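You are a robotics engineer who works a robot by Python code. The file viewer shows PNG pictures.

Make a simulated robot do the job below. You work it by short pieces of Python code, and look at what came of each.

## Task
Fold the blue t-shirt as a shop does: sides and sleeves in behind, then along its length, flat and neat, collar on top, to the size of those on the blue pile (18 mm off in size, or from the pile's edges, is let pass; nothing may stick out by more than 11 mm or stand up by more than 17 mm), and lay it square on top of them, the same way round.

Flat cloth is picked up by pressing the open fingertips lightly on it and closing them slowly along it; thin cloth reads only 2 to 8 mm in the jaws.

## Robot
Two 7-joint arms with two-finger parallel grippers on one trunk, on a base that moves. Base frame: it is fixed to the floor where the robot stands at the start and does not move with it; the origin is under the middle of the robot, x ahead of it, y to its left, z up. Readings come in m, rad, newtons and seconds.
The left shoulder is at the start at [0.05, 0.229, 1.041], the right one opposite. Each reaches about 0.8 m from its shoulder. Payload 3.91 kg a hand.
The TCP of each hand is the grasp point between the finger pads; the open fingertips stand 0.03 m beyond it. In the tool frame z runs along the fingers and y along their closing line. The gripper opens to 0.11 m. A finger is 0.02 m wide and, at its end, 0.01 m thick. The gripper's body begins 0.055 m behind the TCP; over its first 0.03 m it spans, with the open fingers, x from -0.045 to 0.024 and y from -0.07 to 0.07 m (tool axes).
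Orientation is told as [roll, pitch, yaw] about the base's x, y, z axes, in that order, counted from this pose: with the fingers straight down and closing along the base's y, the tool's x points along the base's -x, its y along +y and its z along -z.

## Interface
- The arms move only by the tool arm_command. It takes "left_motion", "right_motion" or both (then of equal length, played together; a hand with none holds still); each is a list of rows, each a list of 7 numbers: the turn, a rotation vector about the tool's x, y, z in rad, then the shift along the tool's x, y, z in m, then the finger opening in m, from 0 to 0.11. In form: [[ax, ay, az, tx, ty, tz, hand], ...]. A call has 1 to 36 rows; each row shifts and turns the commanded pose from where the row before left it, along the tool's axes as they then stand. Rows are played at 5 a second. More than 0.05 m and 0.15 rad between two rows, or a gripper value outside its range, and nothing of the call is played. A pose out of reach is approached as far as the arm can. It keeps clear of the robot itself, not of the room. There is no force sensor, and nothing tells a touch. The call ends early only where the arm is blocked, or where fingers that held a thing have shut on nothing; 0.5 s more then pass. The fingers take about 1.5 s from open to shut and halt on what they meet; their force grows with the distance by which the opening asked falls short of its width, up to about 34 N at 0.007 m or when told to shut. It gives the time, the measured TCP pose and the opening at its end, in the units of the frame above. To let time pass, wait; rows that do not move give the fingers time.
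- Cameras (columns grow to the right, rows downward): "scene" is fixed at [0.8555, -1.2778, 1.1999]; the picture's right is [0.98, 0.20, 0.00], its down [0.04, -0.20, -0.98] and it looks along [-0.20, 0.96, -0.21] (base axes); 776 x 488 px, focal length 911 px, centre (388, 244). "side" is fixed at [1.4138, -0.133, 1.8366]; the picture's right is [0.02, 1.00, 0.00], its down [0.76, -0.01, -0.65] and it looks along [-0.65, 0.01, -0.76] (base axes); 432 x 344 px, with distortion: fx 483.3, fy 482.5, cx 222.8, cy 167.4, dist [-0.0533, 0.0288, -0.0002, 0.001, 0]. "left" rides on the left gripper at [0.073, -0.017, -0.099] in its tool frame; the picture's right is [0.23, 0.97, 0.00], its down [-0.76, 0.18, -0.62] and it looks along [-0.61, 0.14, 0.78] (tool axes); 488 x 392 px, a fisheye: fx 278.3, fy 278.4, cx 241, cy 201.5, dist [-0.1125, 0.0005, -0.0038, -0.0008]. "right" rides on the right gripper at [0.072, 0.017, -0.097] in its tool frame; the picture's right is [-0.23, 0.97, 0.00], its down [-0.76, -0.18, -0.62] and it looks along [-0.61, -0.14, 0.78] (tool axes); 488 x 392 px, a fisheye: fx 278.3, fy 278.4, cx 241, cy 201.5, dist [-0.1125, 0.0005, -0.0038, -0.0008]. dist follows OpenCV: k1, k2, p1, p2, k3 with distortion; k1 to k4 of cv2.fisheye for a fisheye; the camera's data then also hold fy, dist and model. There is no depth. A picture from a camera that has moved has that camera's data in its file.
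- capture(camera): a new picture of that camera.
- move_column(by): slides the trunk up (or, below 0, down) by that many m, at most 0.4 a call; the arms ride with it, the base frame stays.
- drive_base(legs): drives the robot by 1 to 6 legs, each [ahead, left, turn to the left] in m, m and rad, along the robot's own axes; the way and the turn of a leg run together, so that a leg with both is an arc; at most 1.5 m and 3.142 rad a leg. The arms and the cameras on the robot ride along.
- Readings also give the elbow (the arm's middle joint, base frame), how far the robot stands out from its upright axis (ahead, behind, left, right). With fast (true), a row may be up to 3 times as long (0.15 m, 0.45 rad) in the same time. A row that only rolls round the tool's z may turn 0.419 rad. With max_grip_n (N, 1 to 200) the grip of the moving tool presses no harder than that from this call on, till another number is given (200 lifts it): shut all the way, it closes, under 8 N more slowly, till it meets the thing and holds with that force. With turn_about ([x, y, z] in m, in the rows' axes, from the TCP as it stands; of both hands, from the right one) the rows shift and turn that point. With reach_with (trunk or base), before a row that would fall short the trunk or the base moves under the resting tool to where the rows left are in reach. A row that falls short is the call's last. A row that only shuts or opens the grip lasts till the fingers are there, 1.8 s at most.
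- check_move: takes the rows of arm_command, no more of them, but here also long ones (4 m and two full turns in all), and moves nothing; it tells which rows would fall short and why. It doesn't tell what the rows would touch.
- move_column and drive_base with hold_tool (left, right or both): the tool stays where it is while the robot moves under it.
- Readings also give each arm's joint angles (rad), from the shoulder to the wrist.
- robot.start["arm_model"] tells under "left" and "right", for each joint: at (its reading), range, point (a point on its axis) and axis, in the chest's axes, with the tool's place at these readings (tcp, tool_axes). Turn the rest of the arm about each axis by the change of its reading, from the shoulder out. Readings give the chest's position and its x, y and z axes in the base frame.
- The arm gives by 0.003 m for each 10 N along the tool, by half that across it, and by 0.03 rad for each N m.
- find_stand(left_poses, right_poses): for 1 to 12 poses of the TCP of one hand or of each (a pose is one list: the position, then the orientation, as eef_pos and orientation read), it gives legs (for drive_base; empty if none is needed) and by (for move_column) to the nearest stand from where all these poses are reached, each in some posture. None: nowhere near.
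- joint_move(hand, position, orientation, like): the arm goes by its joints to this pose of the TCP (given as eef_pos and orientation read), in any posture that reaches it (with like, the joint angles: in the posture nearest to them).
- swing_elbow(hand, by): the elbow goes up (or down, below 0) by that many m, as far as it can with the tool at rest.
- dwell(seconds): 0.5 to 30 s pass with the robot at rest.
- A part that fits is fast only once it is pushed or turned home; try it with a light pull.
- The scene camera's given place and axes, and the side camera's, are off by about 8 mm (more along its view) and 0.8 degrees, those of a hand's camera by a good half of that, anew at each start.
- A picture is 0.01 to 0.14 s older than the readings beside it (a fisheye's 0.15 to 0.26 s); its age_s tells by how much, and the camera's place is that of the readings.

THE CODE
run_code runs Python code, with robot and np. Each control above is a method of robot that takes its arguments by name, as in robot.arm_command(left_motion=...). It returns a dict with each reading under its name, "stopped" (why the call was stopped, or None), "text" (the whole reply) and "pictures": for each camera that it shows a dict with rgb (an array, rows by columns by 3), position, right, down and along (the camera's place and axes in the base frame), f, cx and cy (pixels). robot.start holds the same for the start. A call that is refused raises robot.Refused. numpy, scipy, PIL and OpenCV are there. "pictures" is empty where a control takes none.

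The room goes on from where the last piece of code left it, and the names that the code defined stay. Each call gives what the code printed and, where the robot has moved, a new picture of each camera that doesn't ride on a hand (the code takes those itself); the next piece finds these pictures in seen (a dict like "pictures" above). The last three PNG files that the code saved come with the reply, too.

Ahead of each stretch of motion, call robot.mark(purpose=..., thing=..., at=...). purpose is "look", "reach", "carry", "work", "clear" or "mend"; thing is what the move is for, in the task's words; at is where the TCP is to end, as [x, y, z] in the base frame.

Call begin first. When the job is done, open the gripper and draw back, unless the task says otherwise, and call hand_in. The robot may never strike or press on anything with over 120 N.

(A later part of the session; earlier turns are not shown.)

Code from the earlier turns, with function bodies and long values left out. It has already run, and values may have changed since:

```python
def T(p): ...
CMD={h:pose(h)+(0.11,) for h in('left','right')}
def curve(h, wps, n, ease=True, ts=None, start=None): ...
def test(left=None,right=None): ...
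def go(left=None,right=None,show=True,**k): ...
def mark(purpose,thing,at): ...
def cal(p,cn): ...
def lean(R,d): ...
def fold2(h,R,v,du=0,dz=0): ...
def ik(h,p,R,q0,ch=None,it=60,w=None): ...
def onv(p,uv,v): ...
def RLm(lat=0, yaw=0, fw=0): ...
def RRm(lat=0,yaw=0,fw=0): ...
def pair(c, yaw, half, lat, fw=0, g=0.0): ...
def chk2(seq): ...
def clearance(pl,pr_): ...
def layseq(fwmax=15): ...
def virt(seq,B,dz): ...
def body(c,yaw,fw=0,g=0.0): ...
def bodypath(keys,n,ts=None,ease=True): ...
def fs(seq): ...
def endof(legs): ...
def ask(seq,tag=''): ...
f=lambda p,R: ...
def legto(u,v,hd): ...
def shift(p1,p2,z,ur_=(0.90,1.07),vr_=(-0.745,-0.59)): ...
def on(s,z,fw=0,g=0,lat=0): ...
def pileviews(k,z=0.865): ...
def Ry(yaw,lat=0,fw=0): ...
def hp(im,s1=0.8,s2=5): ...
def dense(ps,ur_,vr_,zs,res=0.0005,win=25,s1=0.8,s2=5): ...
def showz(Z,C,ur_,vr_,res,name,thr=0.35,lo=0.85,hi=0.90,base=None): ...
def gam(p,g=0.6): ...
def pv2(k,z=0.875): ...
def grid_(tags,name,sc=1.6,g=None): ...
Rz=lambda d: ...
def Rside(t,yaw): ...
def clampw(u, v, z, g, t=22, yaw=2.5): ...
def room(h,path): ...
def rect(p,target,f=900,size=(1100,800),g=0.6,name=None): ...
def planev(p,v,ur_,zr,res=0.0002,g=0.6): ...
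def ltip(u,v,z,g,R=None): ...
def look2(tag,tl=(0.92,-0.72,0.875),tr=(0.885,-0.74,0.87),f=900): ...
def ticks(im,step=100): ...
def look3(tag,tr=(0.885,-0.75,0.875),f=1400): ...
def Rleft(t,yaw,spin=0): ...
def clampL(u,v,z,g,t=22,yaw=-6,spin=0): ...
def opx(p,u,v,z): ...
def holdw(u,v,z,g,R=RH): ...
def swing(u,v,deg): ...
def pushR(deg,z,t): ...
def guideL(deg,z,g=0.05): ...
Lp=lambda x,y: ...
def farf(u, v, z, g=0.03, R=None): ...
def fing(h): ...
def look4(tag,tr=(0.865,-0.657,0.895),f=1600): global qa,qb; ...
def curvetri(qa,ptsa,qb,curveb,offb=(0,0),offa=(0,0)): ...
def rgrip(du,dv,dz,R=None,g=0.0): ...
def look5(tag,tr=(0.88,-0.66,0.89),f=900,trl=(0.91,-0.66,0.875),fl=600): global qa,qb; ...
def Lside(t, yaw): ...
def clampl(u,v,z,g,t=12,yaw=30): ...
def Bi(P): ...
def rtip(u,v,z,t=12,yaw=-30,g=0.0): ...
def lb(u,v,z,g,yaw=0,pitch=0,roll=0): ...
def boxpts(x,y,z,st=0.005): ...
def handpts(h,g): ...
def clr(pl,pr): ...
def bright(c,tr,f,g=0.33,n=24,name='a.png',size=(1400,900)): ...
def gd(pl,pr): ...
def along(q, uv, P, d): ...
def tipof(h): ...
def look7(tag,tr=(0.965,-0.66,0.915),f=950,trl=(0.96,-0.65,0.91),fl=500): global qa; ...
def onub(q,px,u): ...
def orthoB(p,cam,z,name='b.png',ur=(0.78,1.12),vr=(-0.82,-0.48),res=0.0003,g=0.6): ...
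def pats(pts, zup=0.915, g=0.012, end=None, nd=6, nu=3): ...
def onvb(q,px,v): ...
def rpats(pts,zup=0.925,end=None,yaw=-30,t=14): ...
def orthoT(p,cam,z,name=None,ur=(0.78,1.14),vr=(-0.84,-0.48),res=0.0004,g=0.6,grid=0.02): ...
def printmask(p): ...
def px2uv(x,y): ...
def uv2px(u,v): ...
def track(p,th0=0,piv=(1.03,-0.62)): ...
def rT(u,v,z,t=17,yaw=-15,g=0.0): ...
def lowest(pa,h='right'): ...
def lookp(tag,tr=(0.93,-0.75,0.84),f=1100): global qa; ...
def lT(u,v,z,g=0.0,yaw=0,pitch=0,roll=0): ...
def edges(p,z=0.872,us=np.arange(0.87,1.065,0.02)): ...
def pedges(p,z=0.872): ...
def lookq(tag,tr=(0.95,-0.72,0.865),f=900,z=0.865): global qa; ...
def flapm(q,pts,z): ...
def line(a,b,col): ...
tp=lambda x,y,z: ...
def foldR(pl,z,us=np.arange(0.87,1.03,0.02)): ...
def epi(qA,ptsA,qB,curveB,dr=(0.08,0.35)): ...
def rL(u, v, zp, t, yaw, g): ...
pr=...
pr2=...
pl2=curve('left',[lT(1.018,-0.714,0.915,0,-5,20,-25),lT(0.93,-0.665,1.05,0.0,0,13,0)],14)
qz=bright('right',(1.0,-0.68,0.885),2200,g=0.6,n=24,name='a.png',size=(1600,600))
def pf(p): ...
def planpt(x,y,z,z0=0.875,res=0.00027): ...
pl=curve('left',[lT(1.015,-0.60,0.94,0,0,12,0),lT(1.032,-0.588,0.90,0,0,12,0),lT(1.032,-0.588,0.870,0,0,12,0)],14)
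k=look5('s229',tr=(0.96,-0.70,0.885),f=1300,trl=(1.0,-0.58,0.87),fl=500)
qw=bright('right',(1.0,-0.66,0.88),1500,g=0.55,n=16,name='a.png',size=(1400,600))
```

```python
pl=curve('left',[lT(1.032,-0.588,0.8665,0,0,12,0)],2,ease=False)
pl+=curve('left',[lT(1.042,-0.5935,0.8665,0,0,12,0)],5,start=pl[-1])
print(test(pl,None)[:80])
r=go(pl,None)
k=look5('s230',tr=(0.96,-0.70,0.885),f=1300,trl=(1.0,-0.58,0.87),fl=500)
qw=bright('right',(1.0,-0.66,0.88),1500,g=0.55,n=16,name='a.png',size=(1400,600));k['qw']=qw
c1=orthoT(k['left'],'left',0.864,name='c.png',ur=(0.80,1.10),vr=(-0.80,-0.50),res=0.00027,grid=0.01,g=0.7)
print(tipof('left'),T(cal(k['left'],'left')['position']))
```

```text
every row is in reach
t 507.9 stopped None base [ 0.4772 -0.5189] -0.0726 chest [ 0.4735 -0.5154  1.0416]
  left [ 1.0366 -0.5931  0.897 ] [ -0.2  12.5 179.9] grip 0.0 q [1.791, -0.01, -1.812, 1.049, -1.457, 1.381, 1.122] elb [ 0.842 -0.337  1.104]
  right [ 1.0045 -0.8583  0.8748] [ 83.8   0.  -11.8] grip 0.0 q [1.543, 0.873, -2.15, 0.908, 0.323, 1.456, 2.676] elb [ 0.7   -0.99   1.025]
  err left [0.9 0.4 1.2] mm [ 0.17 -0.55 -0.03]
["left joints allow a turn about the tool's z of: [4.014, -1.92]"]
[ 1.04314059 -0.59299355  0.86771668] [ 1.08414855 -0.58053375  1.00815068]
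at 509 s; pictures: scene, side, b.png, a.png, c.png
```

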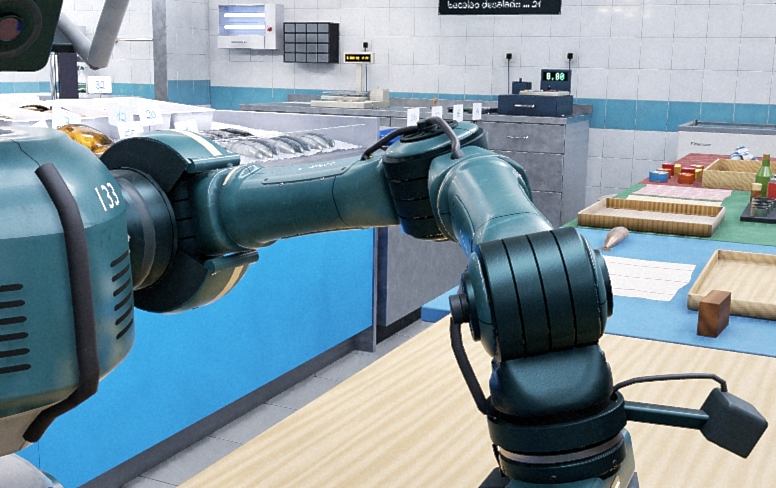

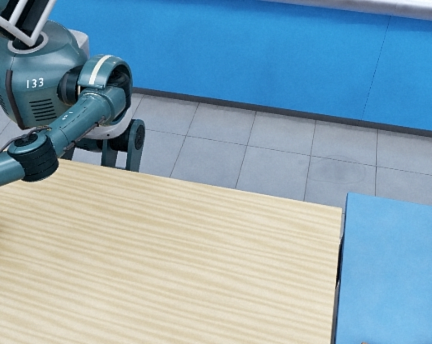

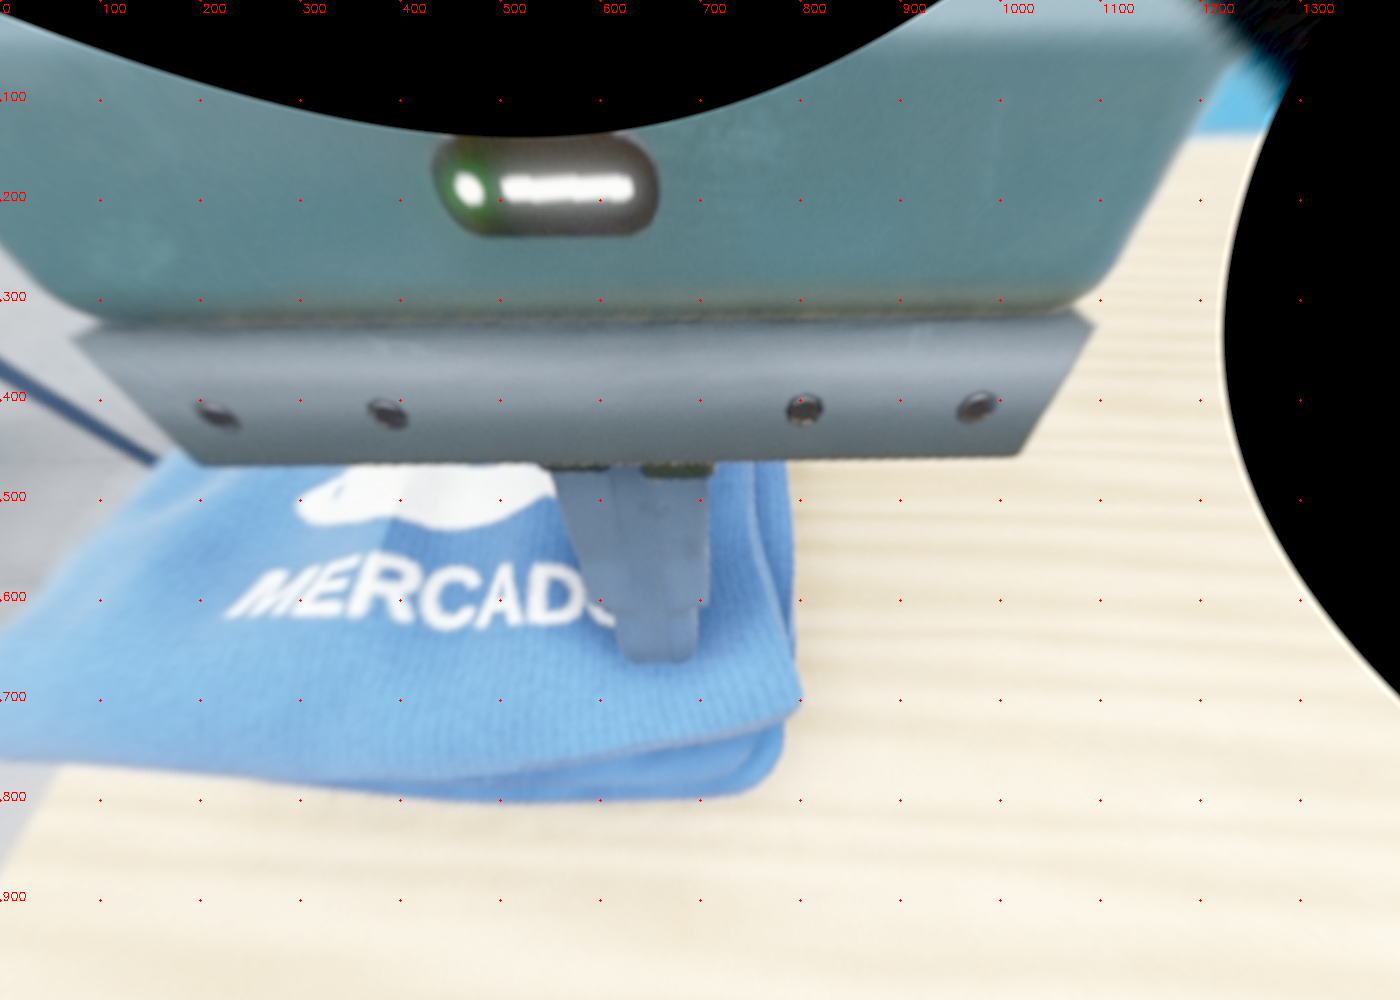

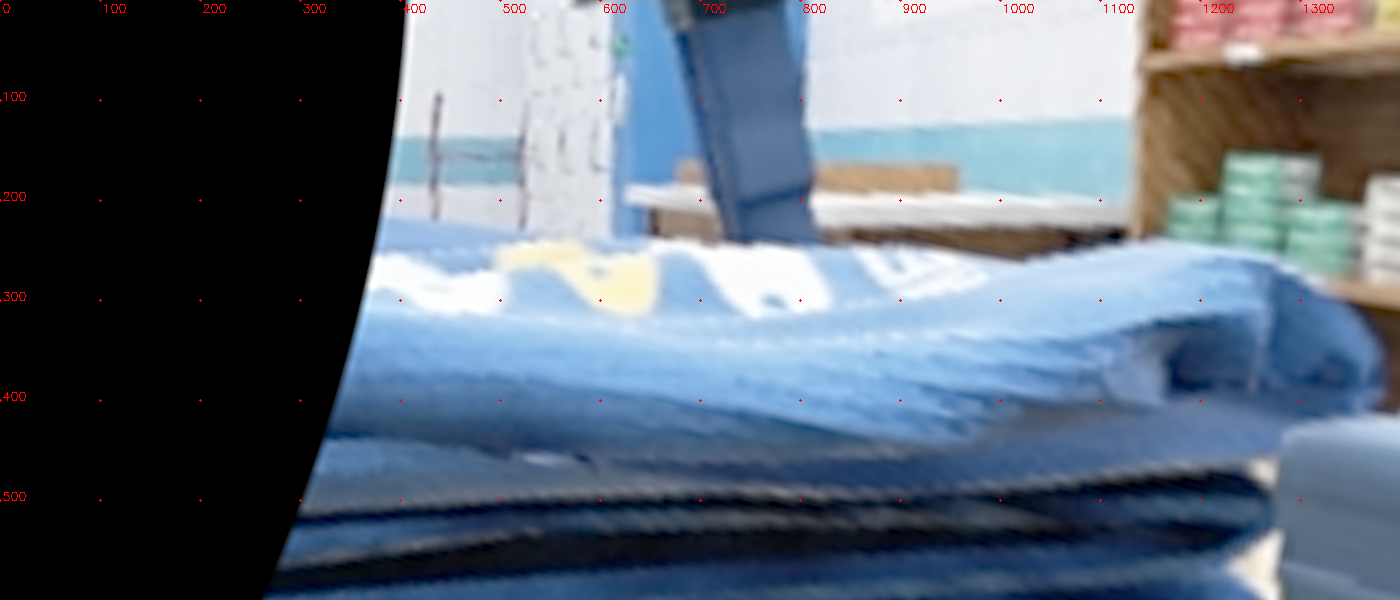

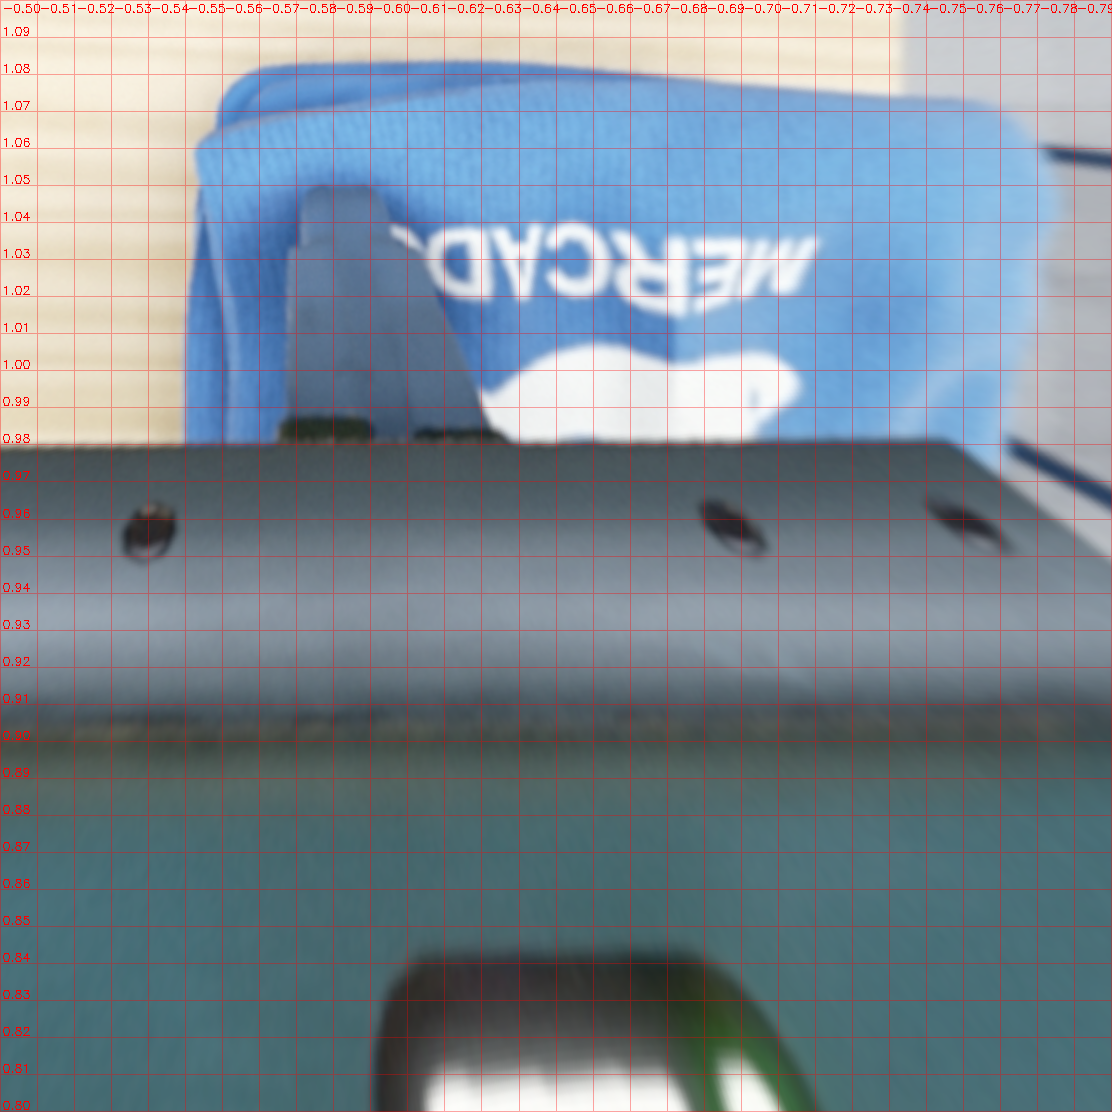

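```python
pl=curve('left',[lT(1.04,-0.594,0.905,0,0,12,0),lT(0.93,-0.665,1.05,0.0,0,13,0)],13)
pr=curve('right',[rT(1.03,-0.81,0.90,9,-9,0.0),rT(1.052,-0.775,0.915,13,-4,0.0)],13)
print(test(pl,pr)[:80],min(clr(pl,pr)))
mark('clear','blue t-shirt',pl[-1][0])
r=go(pl,pr)
k=look5('s231',tr=(0.96,-0.70,0.885),f=1300,trl=(0.95,-0.66,0.875),fl=600)
qw=bright('right',(1.02,-0.70,0.88),900,g=0.5,n=16,name='a.png',size=(1400,800));k['qw']=qw
c1=orthoT(k['left'],'left',0.875,name='c.png',ur=(0.80,1.10),vr=(-0.82,-0.52),res=0.00027,grid=0.01,g=0.7)
E=pedges(k['left'],0.875)
```

```text
every row is in reach 0.177
t 511.7 stopped None base [ 0.4772 -0.5189] -0.0726 chest [ 0.4741 -0.5155  1.0401]
  left [ 0.9244 -0.6658  1.0772] [ -0.3  13.2 180. ] grip 0.0 q [2.145, -0.188, -1.621, 1.011, -1.23, 1.676, 1.276] elb [ 0.788 -0.388  1.203]
  right [ 1.0516 -0.8039  0.9224] [76.7  0.1 -3.9] grip 0.0 q [1.628, 0.632, -2.155, 0.674, 0.239, 1.552, 2.845] elb [ 0.753 -0.936  1.044]
  err left [ 1.1 -0.8 -2. ] mm [ 0.28 -0.24  0.05]
  err right [1.6 0.3 0.7] mm [-0.27  0.13  0.07]
["left joints allow a turn about the tool's z of: [4.189, -1.745]", "right joints allow a turn about the tool's z of: [0.175, -6.109]"]
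u     [0.87 0.89 0.91 0.93 0.95 0.97 0.99 1.01 1.03 1.05]
left  [-553. -553. -552. -552. -552. -551. -550. -550. -552. -552.]
right [-750. -753. -755. -756. -757. -759. -760. -761. -761. -760.]
width [198. 200. 202. 204. 206. 208. 209. 210. 208. 208.]
at 512 s; pictures: scene, side, b.png, a.png, c.png
```

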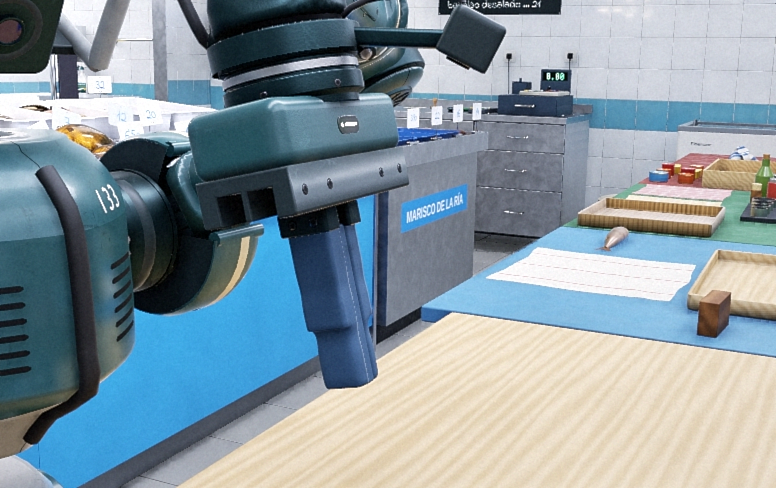

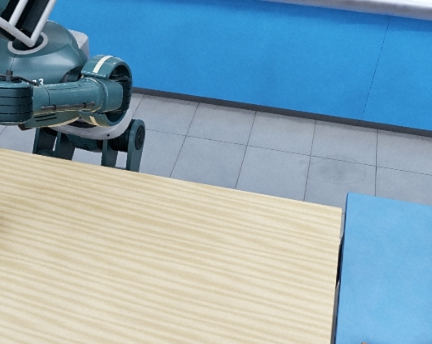

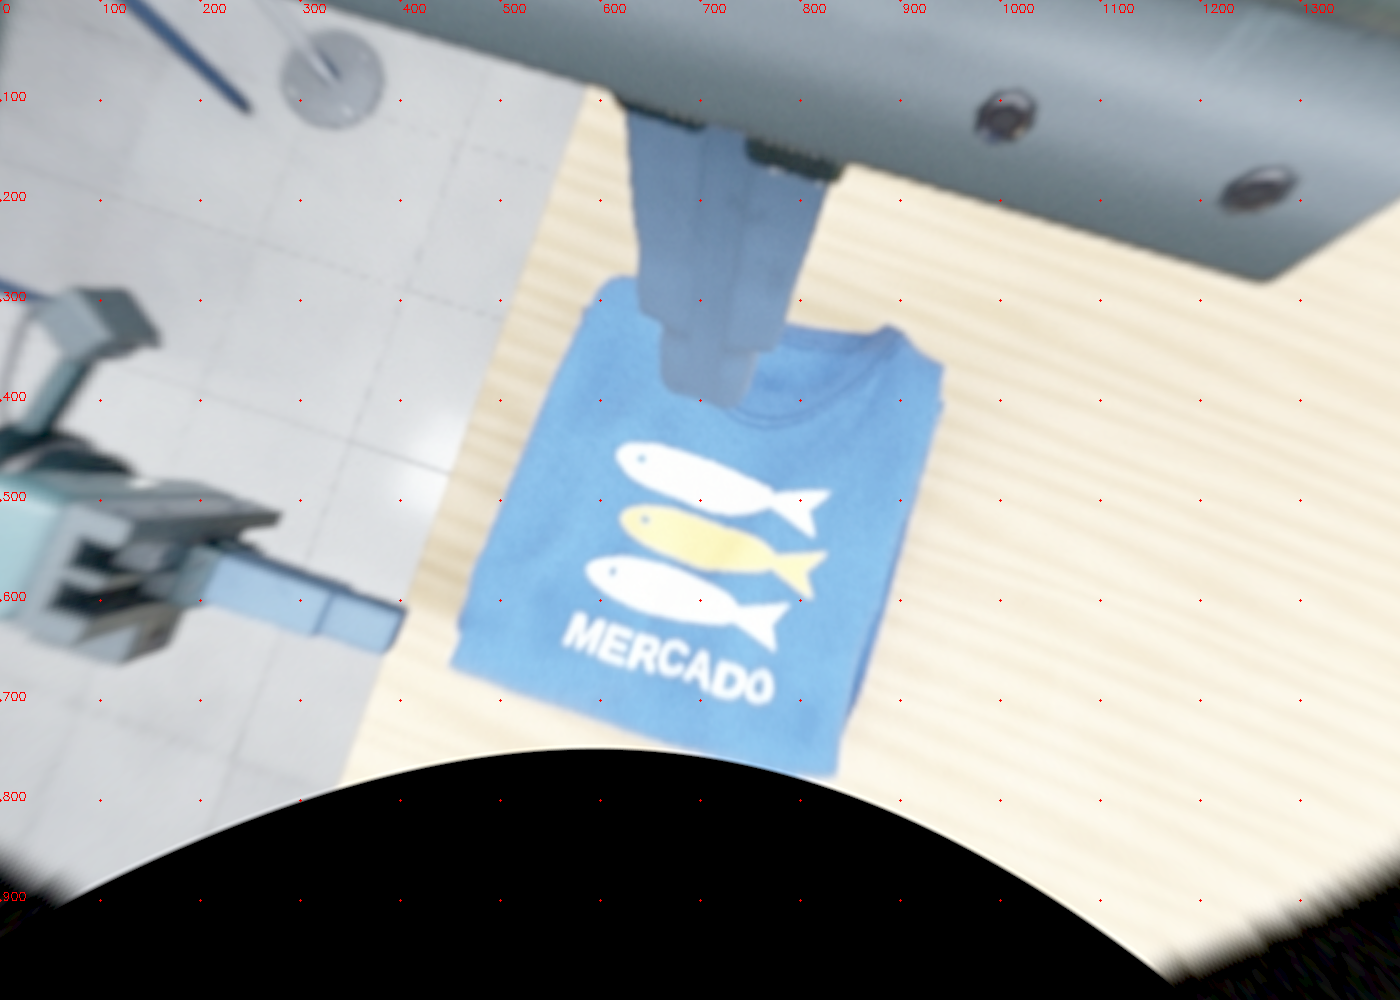

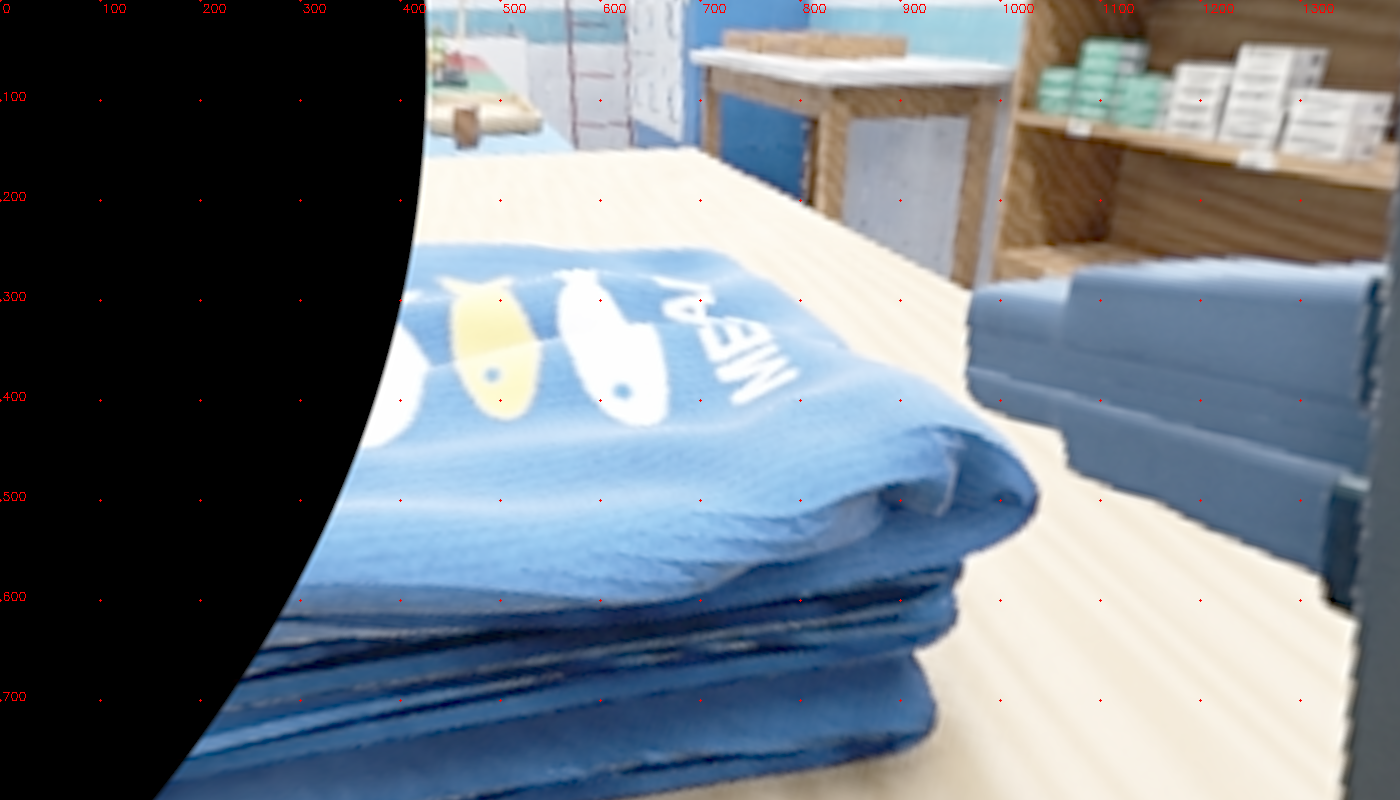

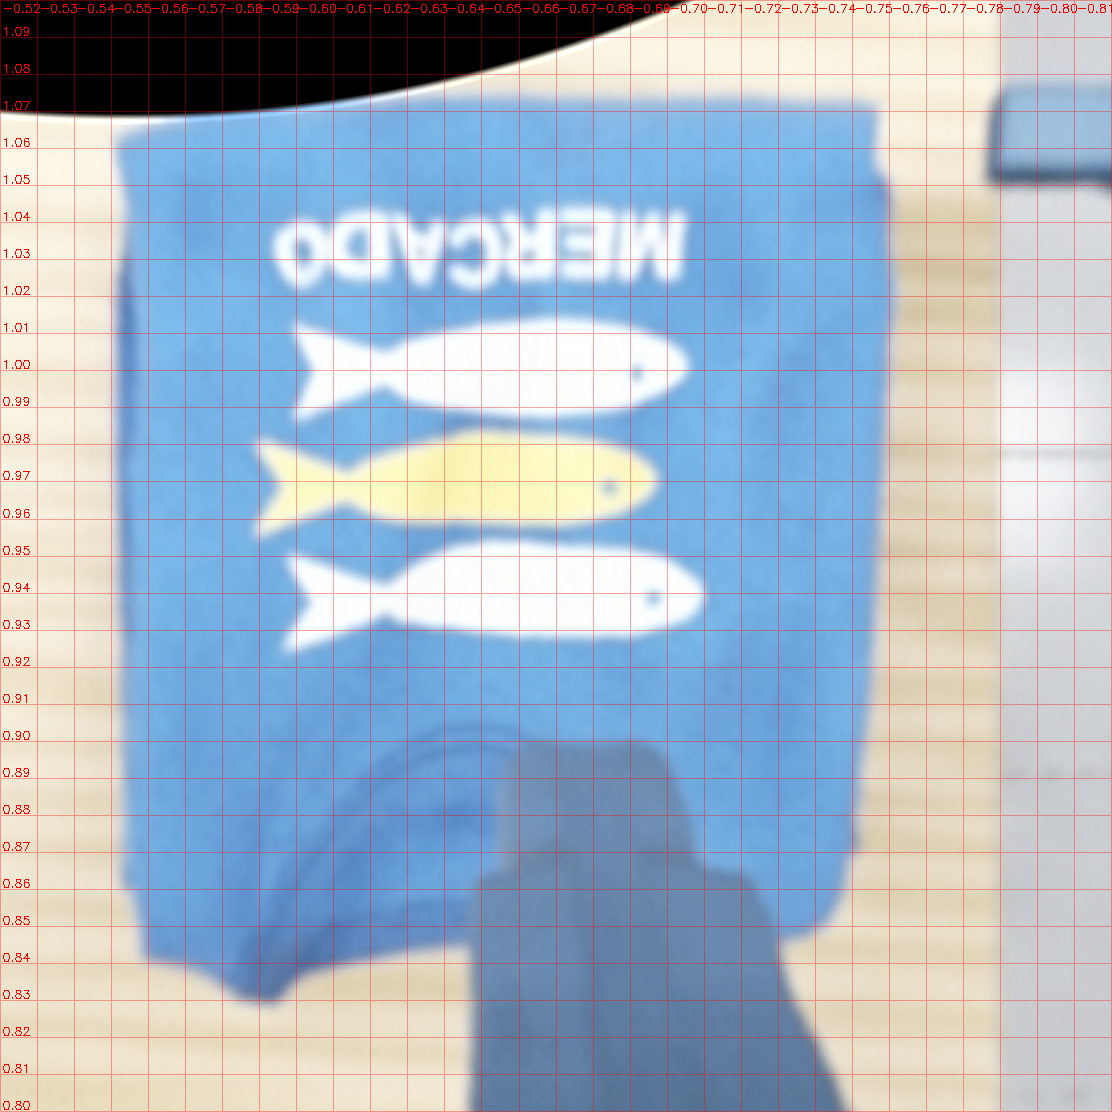

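```python
pl=curve('left',[lT(0.975,-0.663,0.925,0.11,0,13,0),lT(0.98,-0.663,0.895,0.11,0,13,0),lT(0.98,-0.663,0.8685,0.11,0,13,0)],14,ts=np.array([0,0.68,0.85,1]))
pl+=curve('left',[lT(0.984,-0.6565,0.8685,0.11,0,13,0)],4,start=pl[-1])
print(test(pl,None)[:100],min(clr(pl,[CMD['right']]*len(pl))))
pr=curve('right',[rT(1.053,-0.735,0.912,14,-3,0.0),rT(1.052,-0.727,0.880,14,-3,0.0)],9)
print(clr([pl[-1]]*len(pr),pr))
if test(pl,None).startswith('every'):
    mark('work','blue t-shirt: square its top half over the hem half',pl[-1][0])
    r=go(pl,None)
    if test(None,pr).startswith('every') and min(clr([pl[-1]]*len(pr),pr))>0.012:
        mark('work','blue t-shirt: press its far corner flat',pr[-1][0])
        r=go(None,pr)
    k=look5('s232',tr=(1.0,-0.70,0.885),f=800,trl=(0.99,-0.66,0.875),fl=500)
```

```text
every row is in reach 0.066
[0.067, 0.061, 0.057, 0.055, 0.054, 0.053, 0.052, 0.049, 0.049]
t 515.5 stopped None base [ 0.4772 -0.5189] -0.0726 chest [ 0.4735 -0.5158  1.0403]
  left [ 0.9776 -0.6585  0.8987] [ -0.2  13.  179.9] grip 0.1097 q [1.838, -0.154, -1.824, 1.1, -1.421, 1.379, 1.306] elb [ 0.829 -0.38   1.116]
  right [ 1.051  -0.8039  0.9224] [76.8  0.1 -3.9] grip 0.0 q [1.628, 0.632, -2.155, 0.675, 0.239, 1.552, 2.845] elb [ 0.753 -0.936  1.044]
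  err left [ 0.4 -2.   1. ] mm [ 0.17 -0.01 -0.09]
["left joints allow a turn about the tool's z of: [4.189, -1.745]"]
t 519.0 stopped None base [ 0.4772 -0.5189] -0.0726 chest [ 0.4734 -0.5155  1.0409]
  left [ 0.9778 -0.6582  0.8988] [ -0.2  13.1 179.9] grip 0.1097 q [1.838, -0.154, -1.826, 1.101, -1.421, 1.377, 1.306] elb [ 0.829 -0.38   1.116]
  right [ 1.0514 -0.7554  0.8875] [76.2  0.3 -3.1] grip 0.0 q [1.599, 0.593, -2.175, 0.785, 0.258, 1.417, 2.786] elb [ 0.76  -0.927  1.037]
  err right [0.9 0.6 0.2] mm [ 0.22  0.28 -0.13]
["right joints allow a turn about the tool's z of: [0.349, -6.109]"]
at 522 s; pictures: scene, side, a.png, b.png
```

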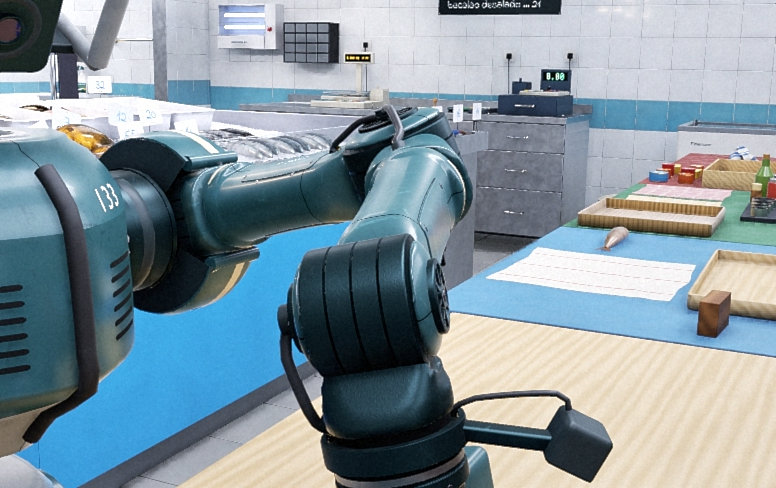

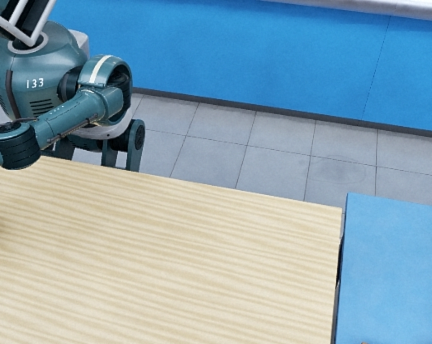

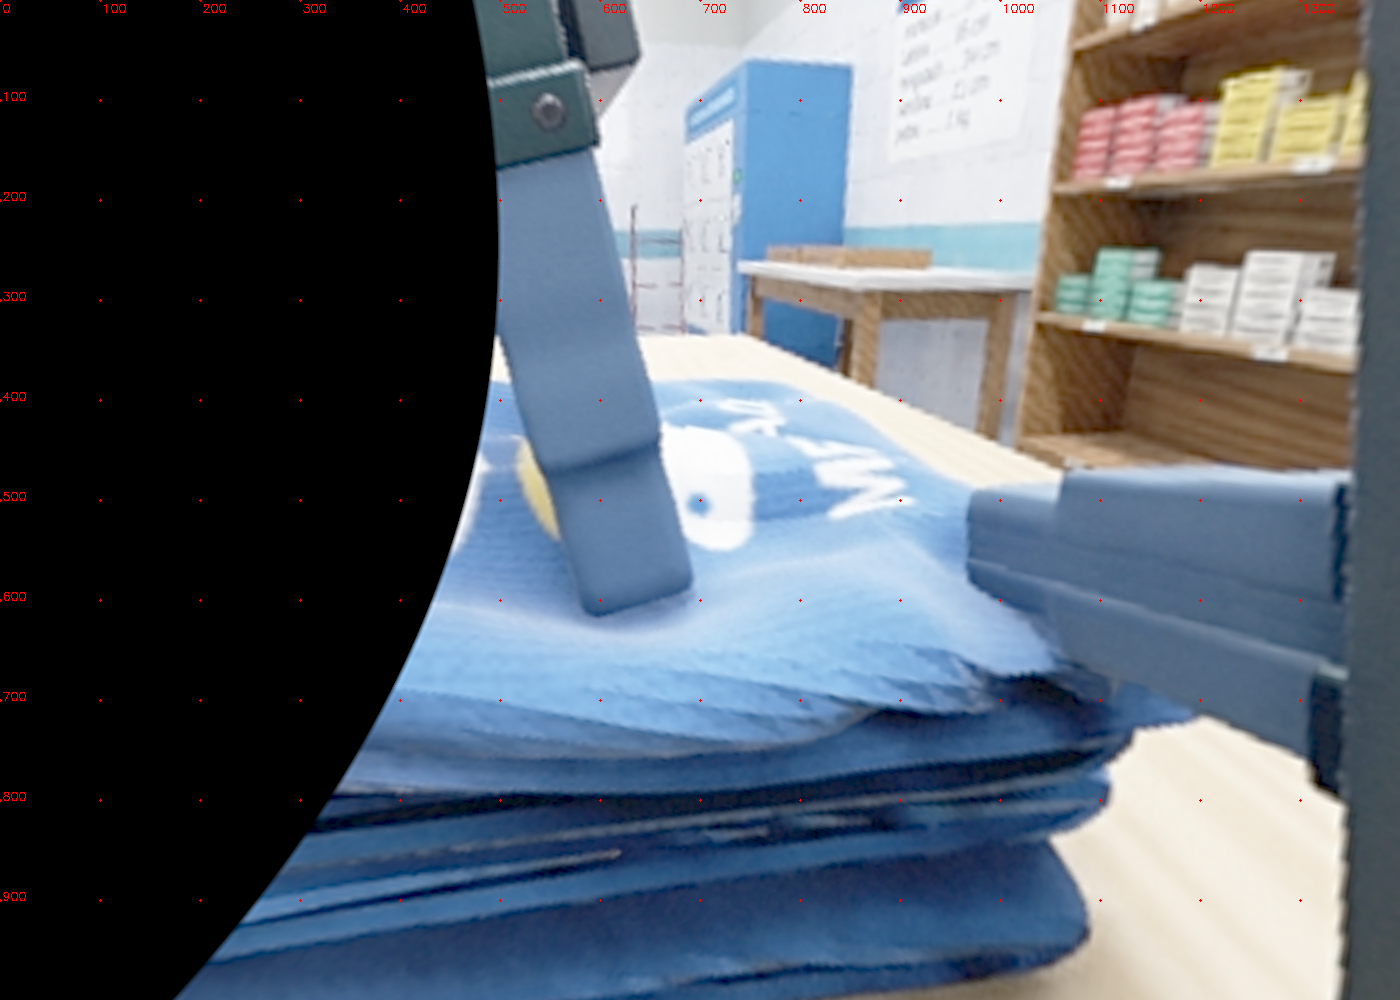

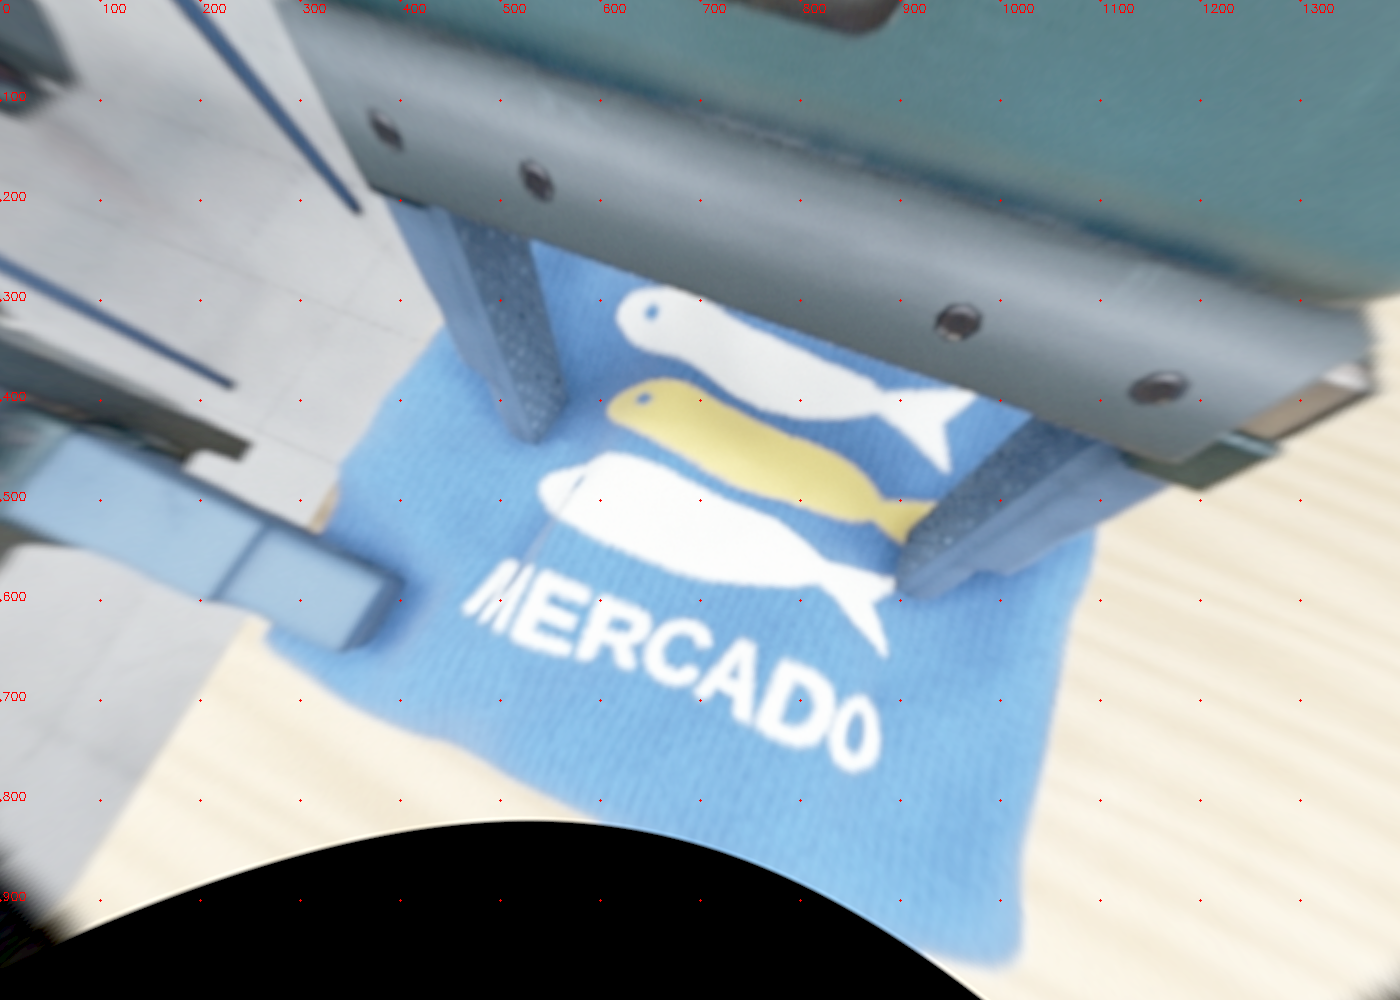

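```python
pl=curve('left',[lT(0.982,-0.657,0.915,0.11,0,13,0),lT(0.935,-0.665,1.05,0.085,0,13,0)],14)
pr=curve('right',[rT(1.05,-0.732,0.908,14,-3,0.0),rT(1.02,-0.80,0.905,11,-8,0.0),rT(0.95,-0.86,0.86,5,-12,0.0)],14)
print(test(pl,pr)[:80],min(clr(pl,pr)),lowest(pr))
mark('clear','blue t-shirt',pl[-1][0])
r=go(pl,pr)
k=look5('s233',tr=(0.96,-0.70,0.885),f=1300,trl=(0.95,-0.66,0.875),fl=600)
qw=bright('right',(0.97,-0.69,0.87),1500,g=0.5,n=20,name='a.png',size=(1400,800));k['qw']=qw
c1=orthoT(k['left'],'left',0.872,name='c.png',ur=(0.80,1.10),vr=(-0.82,-0.52),res=0.00027,grid=0.01,g=0.7)
E=pedges(k['left'],0.872);print(T(qw['position']))
```

```text
every row is in reach 0.048 [0.84, 0.855, 0.86, 0.893, 0.892, 0.891, 0.889, 0.891, 0.887, 0.88, None, None, None, None]
t 525.7 stopped None base [ 0.4772 -0.5189] -0.0726 chest [ 0.4741 -0.5155  1.0412]
  left [ 0.9294 -0.6651  1.0775] [  0.   13.3 180. ] grip 0.0846 q [2.133, -0.185, -1.613, 1.0, -1.248, 1.676, 1.267] elb [ 0.79  -0.387  1.201]
  right [ 0.9454 -0.8884  0.8626] [ 84.9   0.1 -11.9] grip 0.0 q [1.578, 1.061, -2.203, 1.103, 0.284, 1.456, 2.601] elb [ 0.652 -1.022  1.031]
  err left [ 1.1 -0.1 -1.7] mm [-0.   -0.29 -0.01]
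  err right [ 1.6  0.8 -0. ] mm [-0.07  0.07  0.1 ]
["left joints allow a turn about the tool's z of: [4.189, -1.745]", "right joints allow a turn about the tool's z of: [0.524, -5.934]"]
u     [0.87 0.89 0.91 0.93 0.95 0.97 0.99 1.01 1.03 1.05]
left  [-542. -552. -551. -551. -550. -549. -549. -549. -550. -551.]
right [-751. -752. -755. -756. -757. -759. -760. -762. -762. -758.]
width [210. 201. 204. 206. 207. 210. 212. 212. 211. 207.]
[ 0.84756811 -0.97146315  0.89360953]
at 526 s; pictures: scene, side, b.png, a.png, c.png
```

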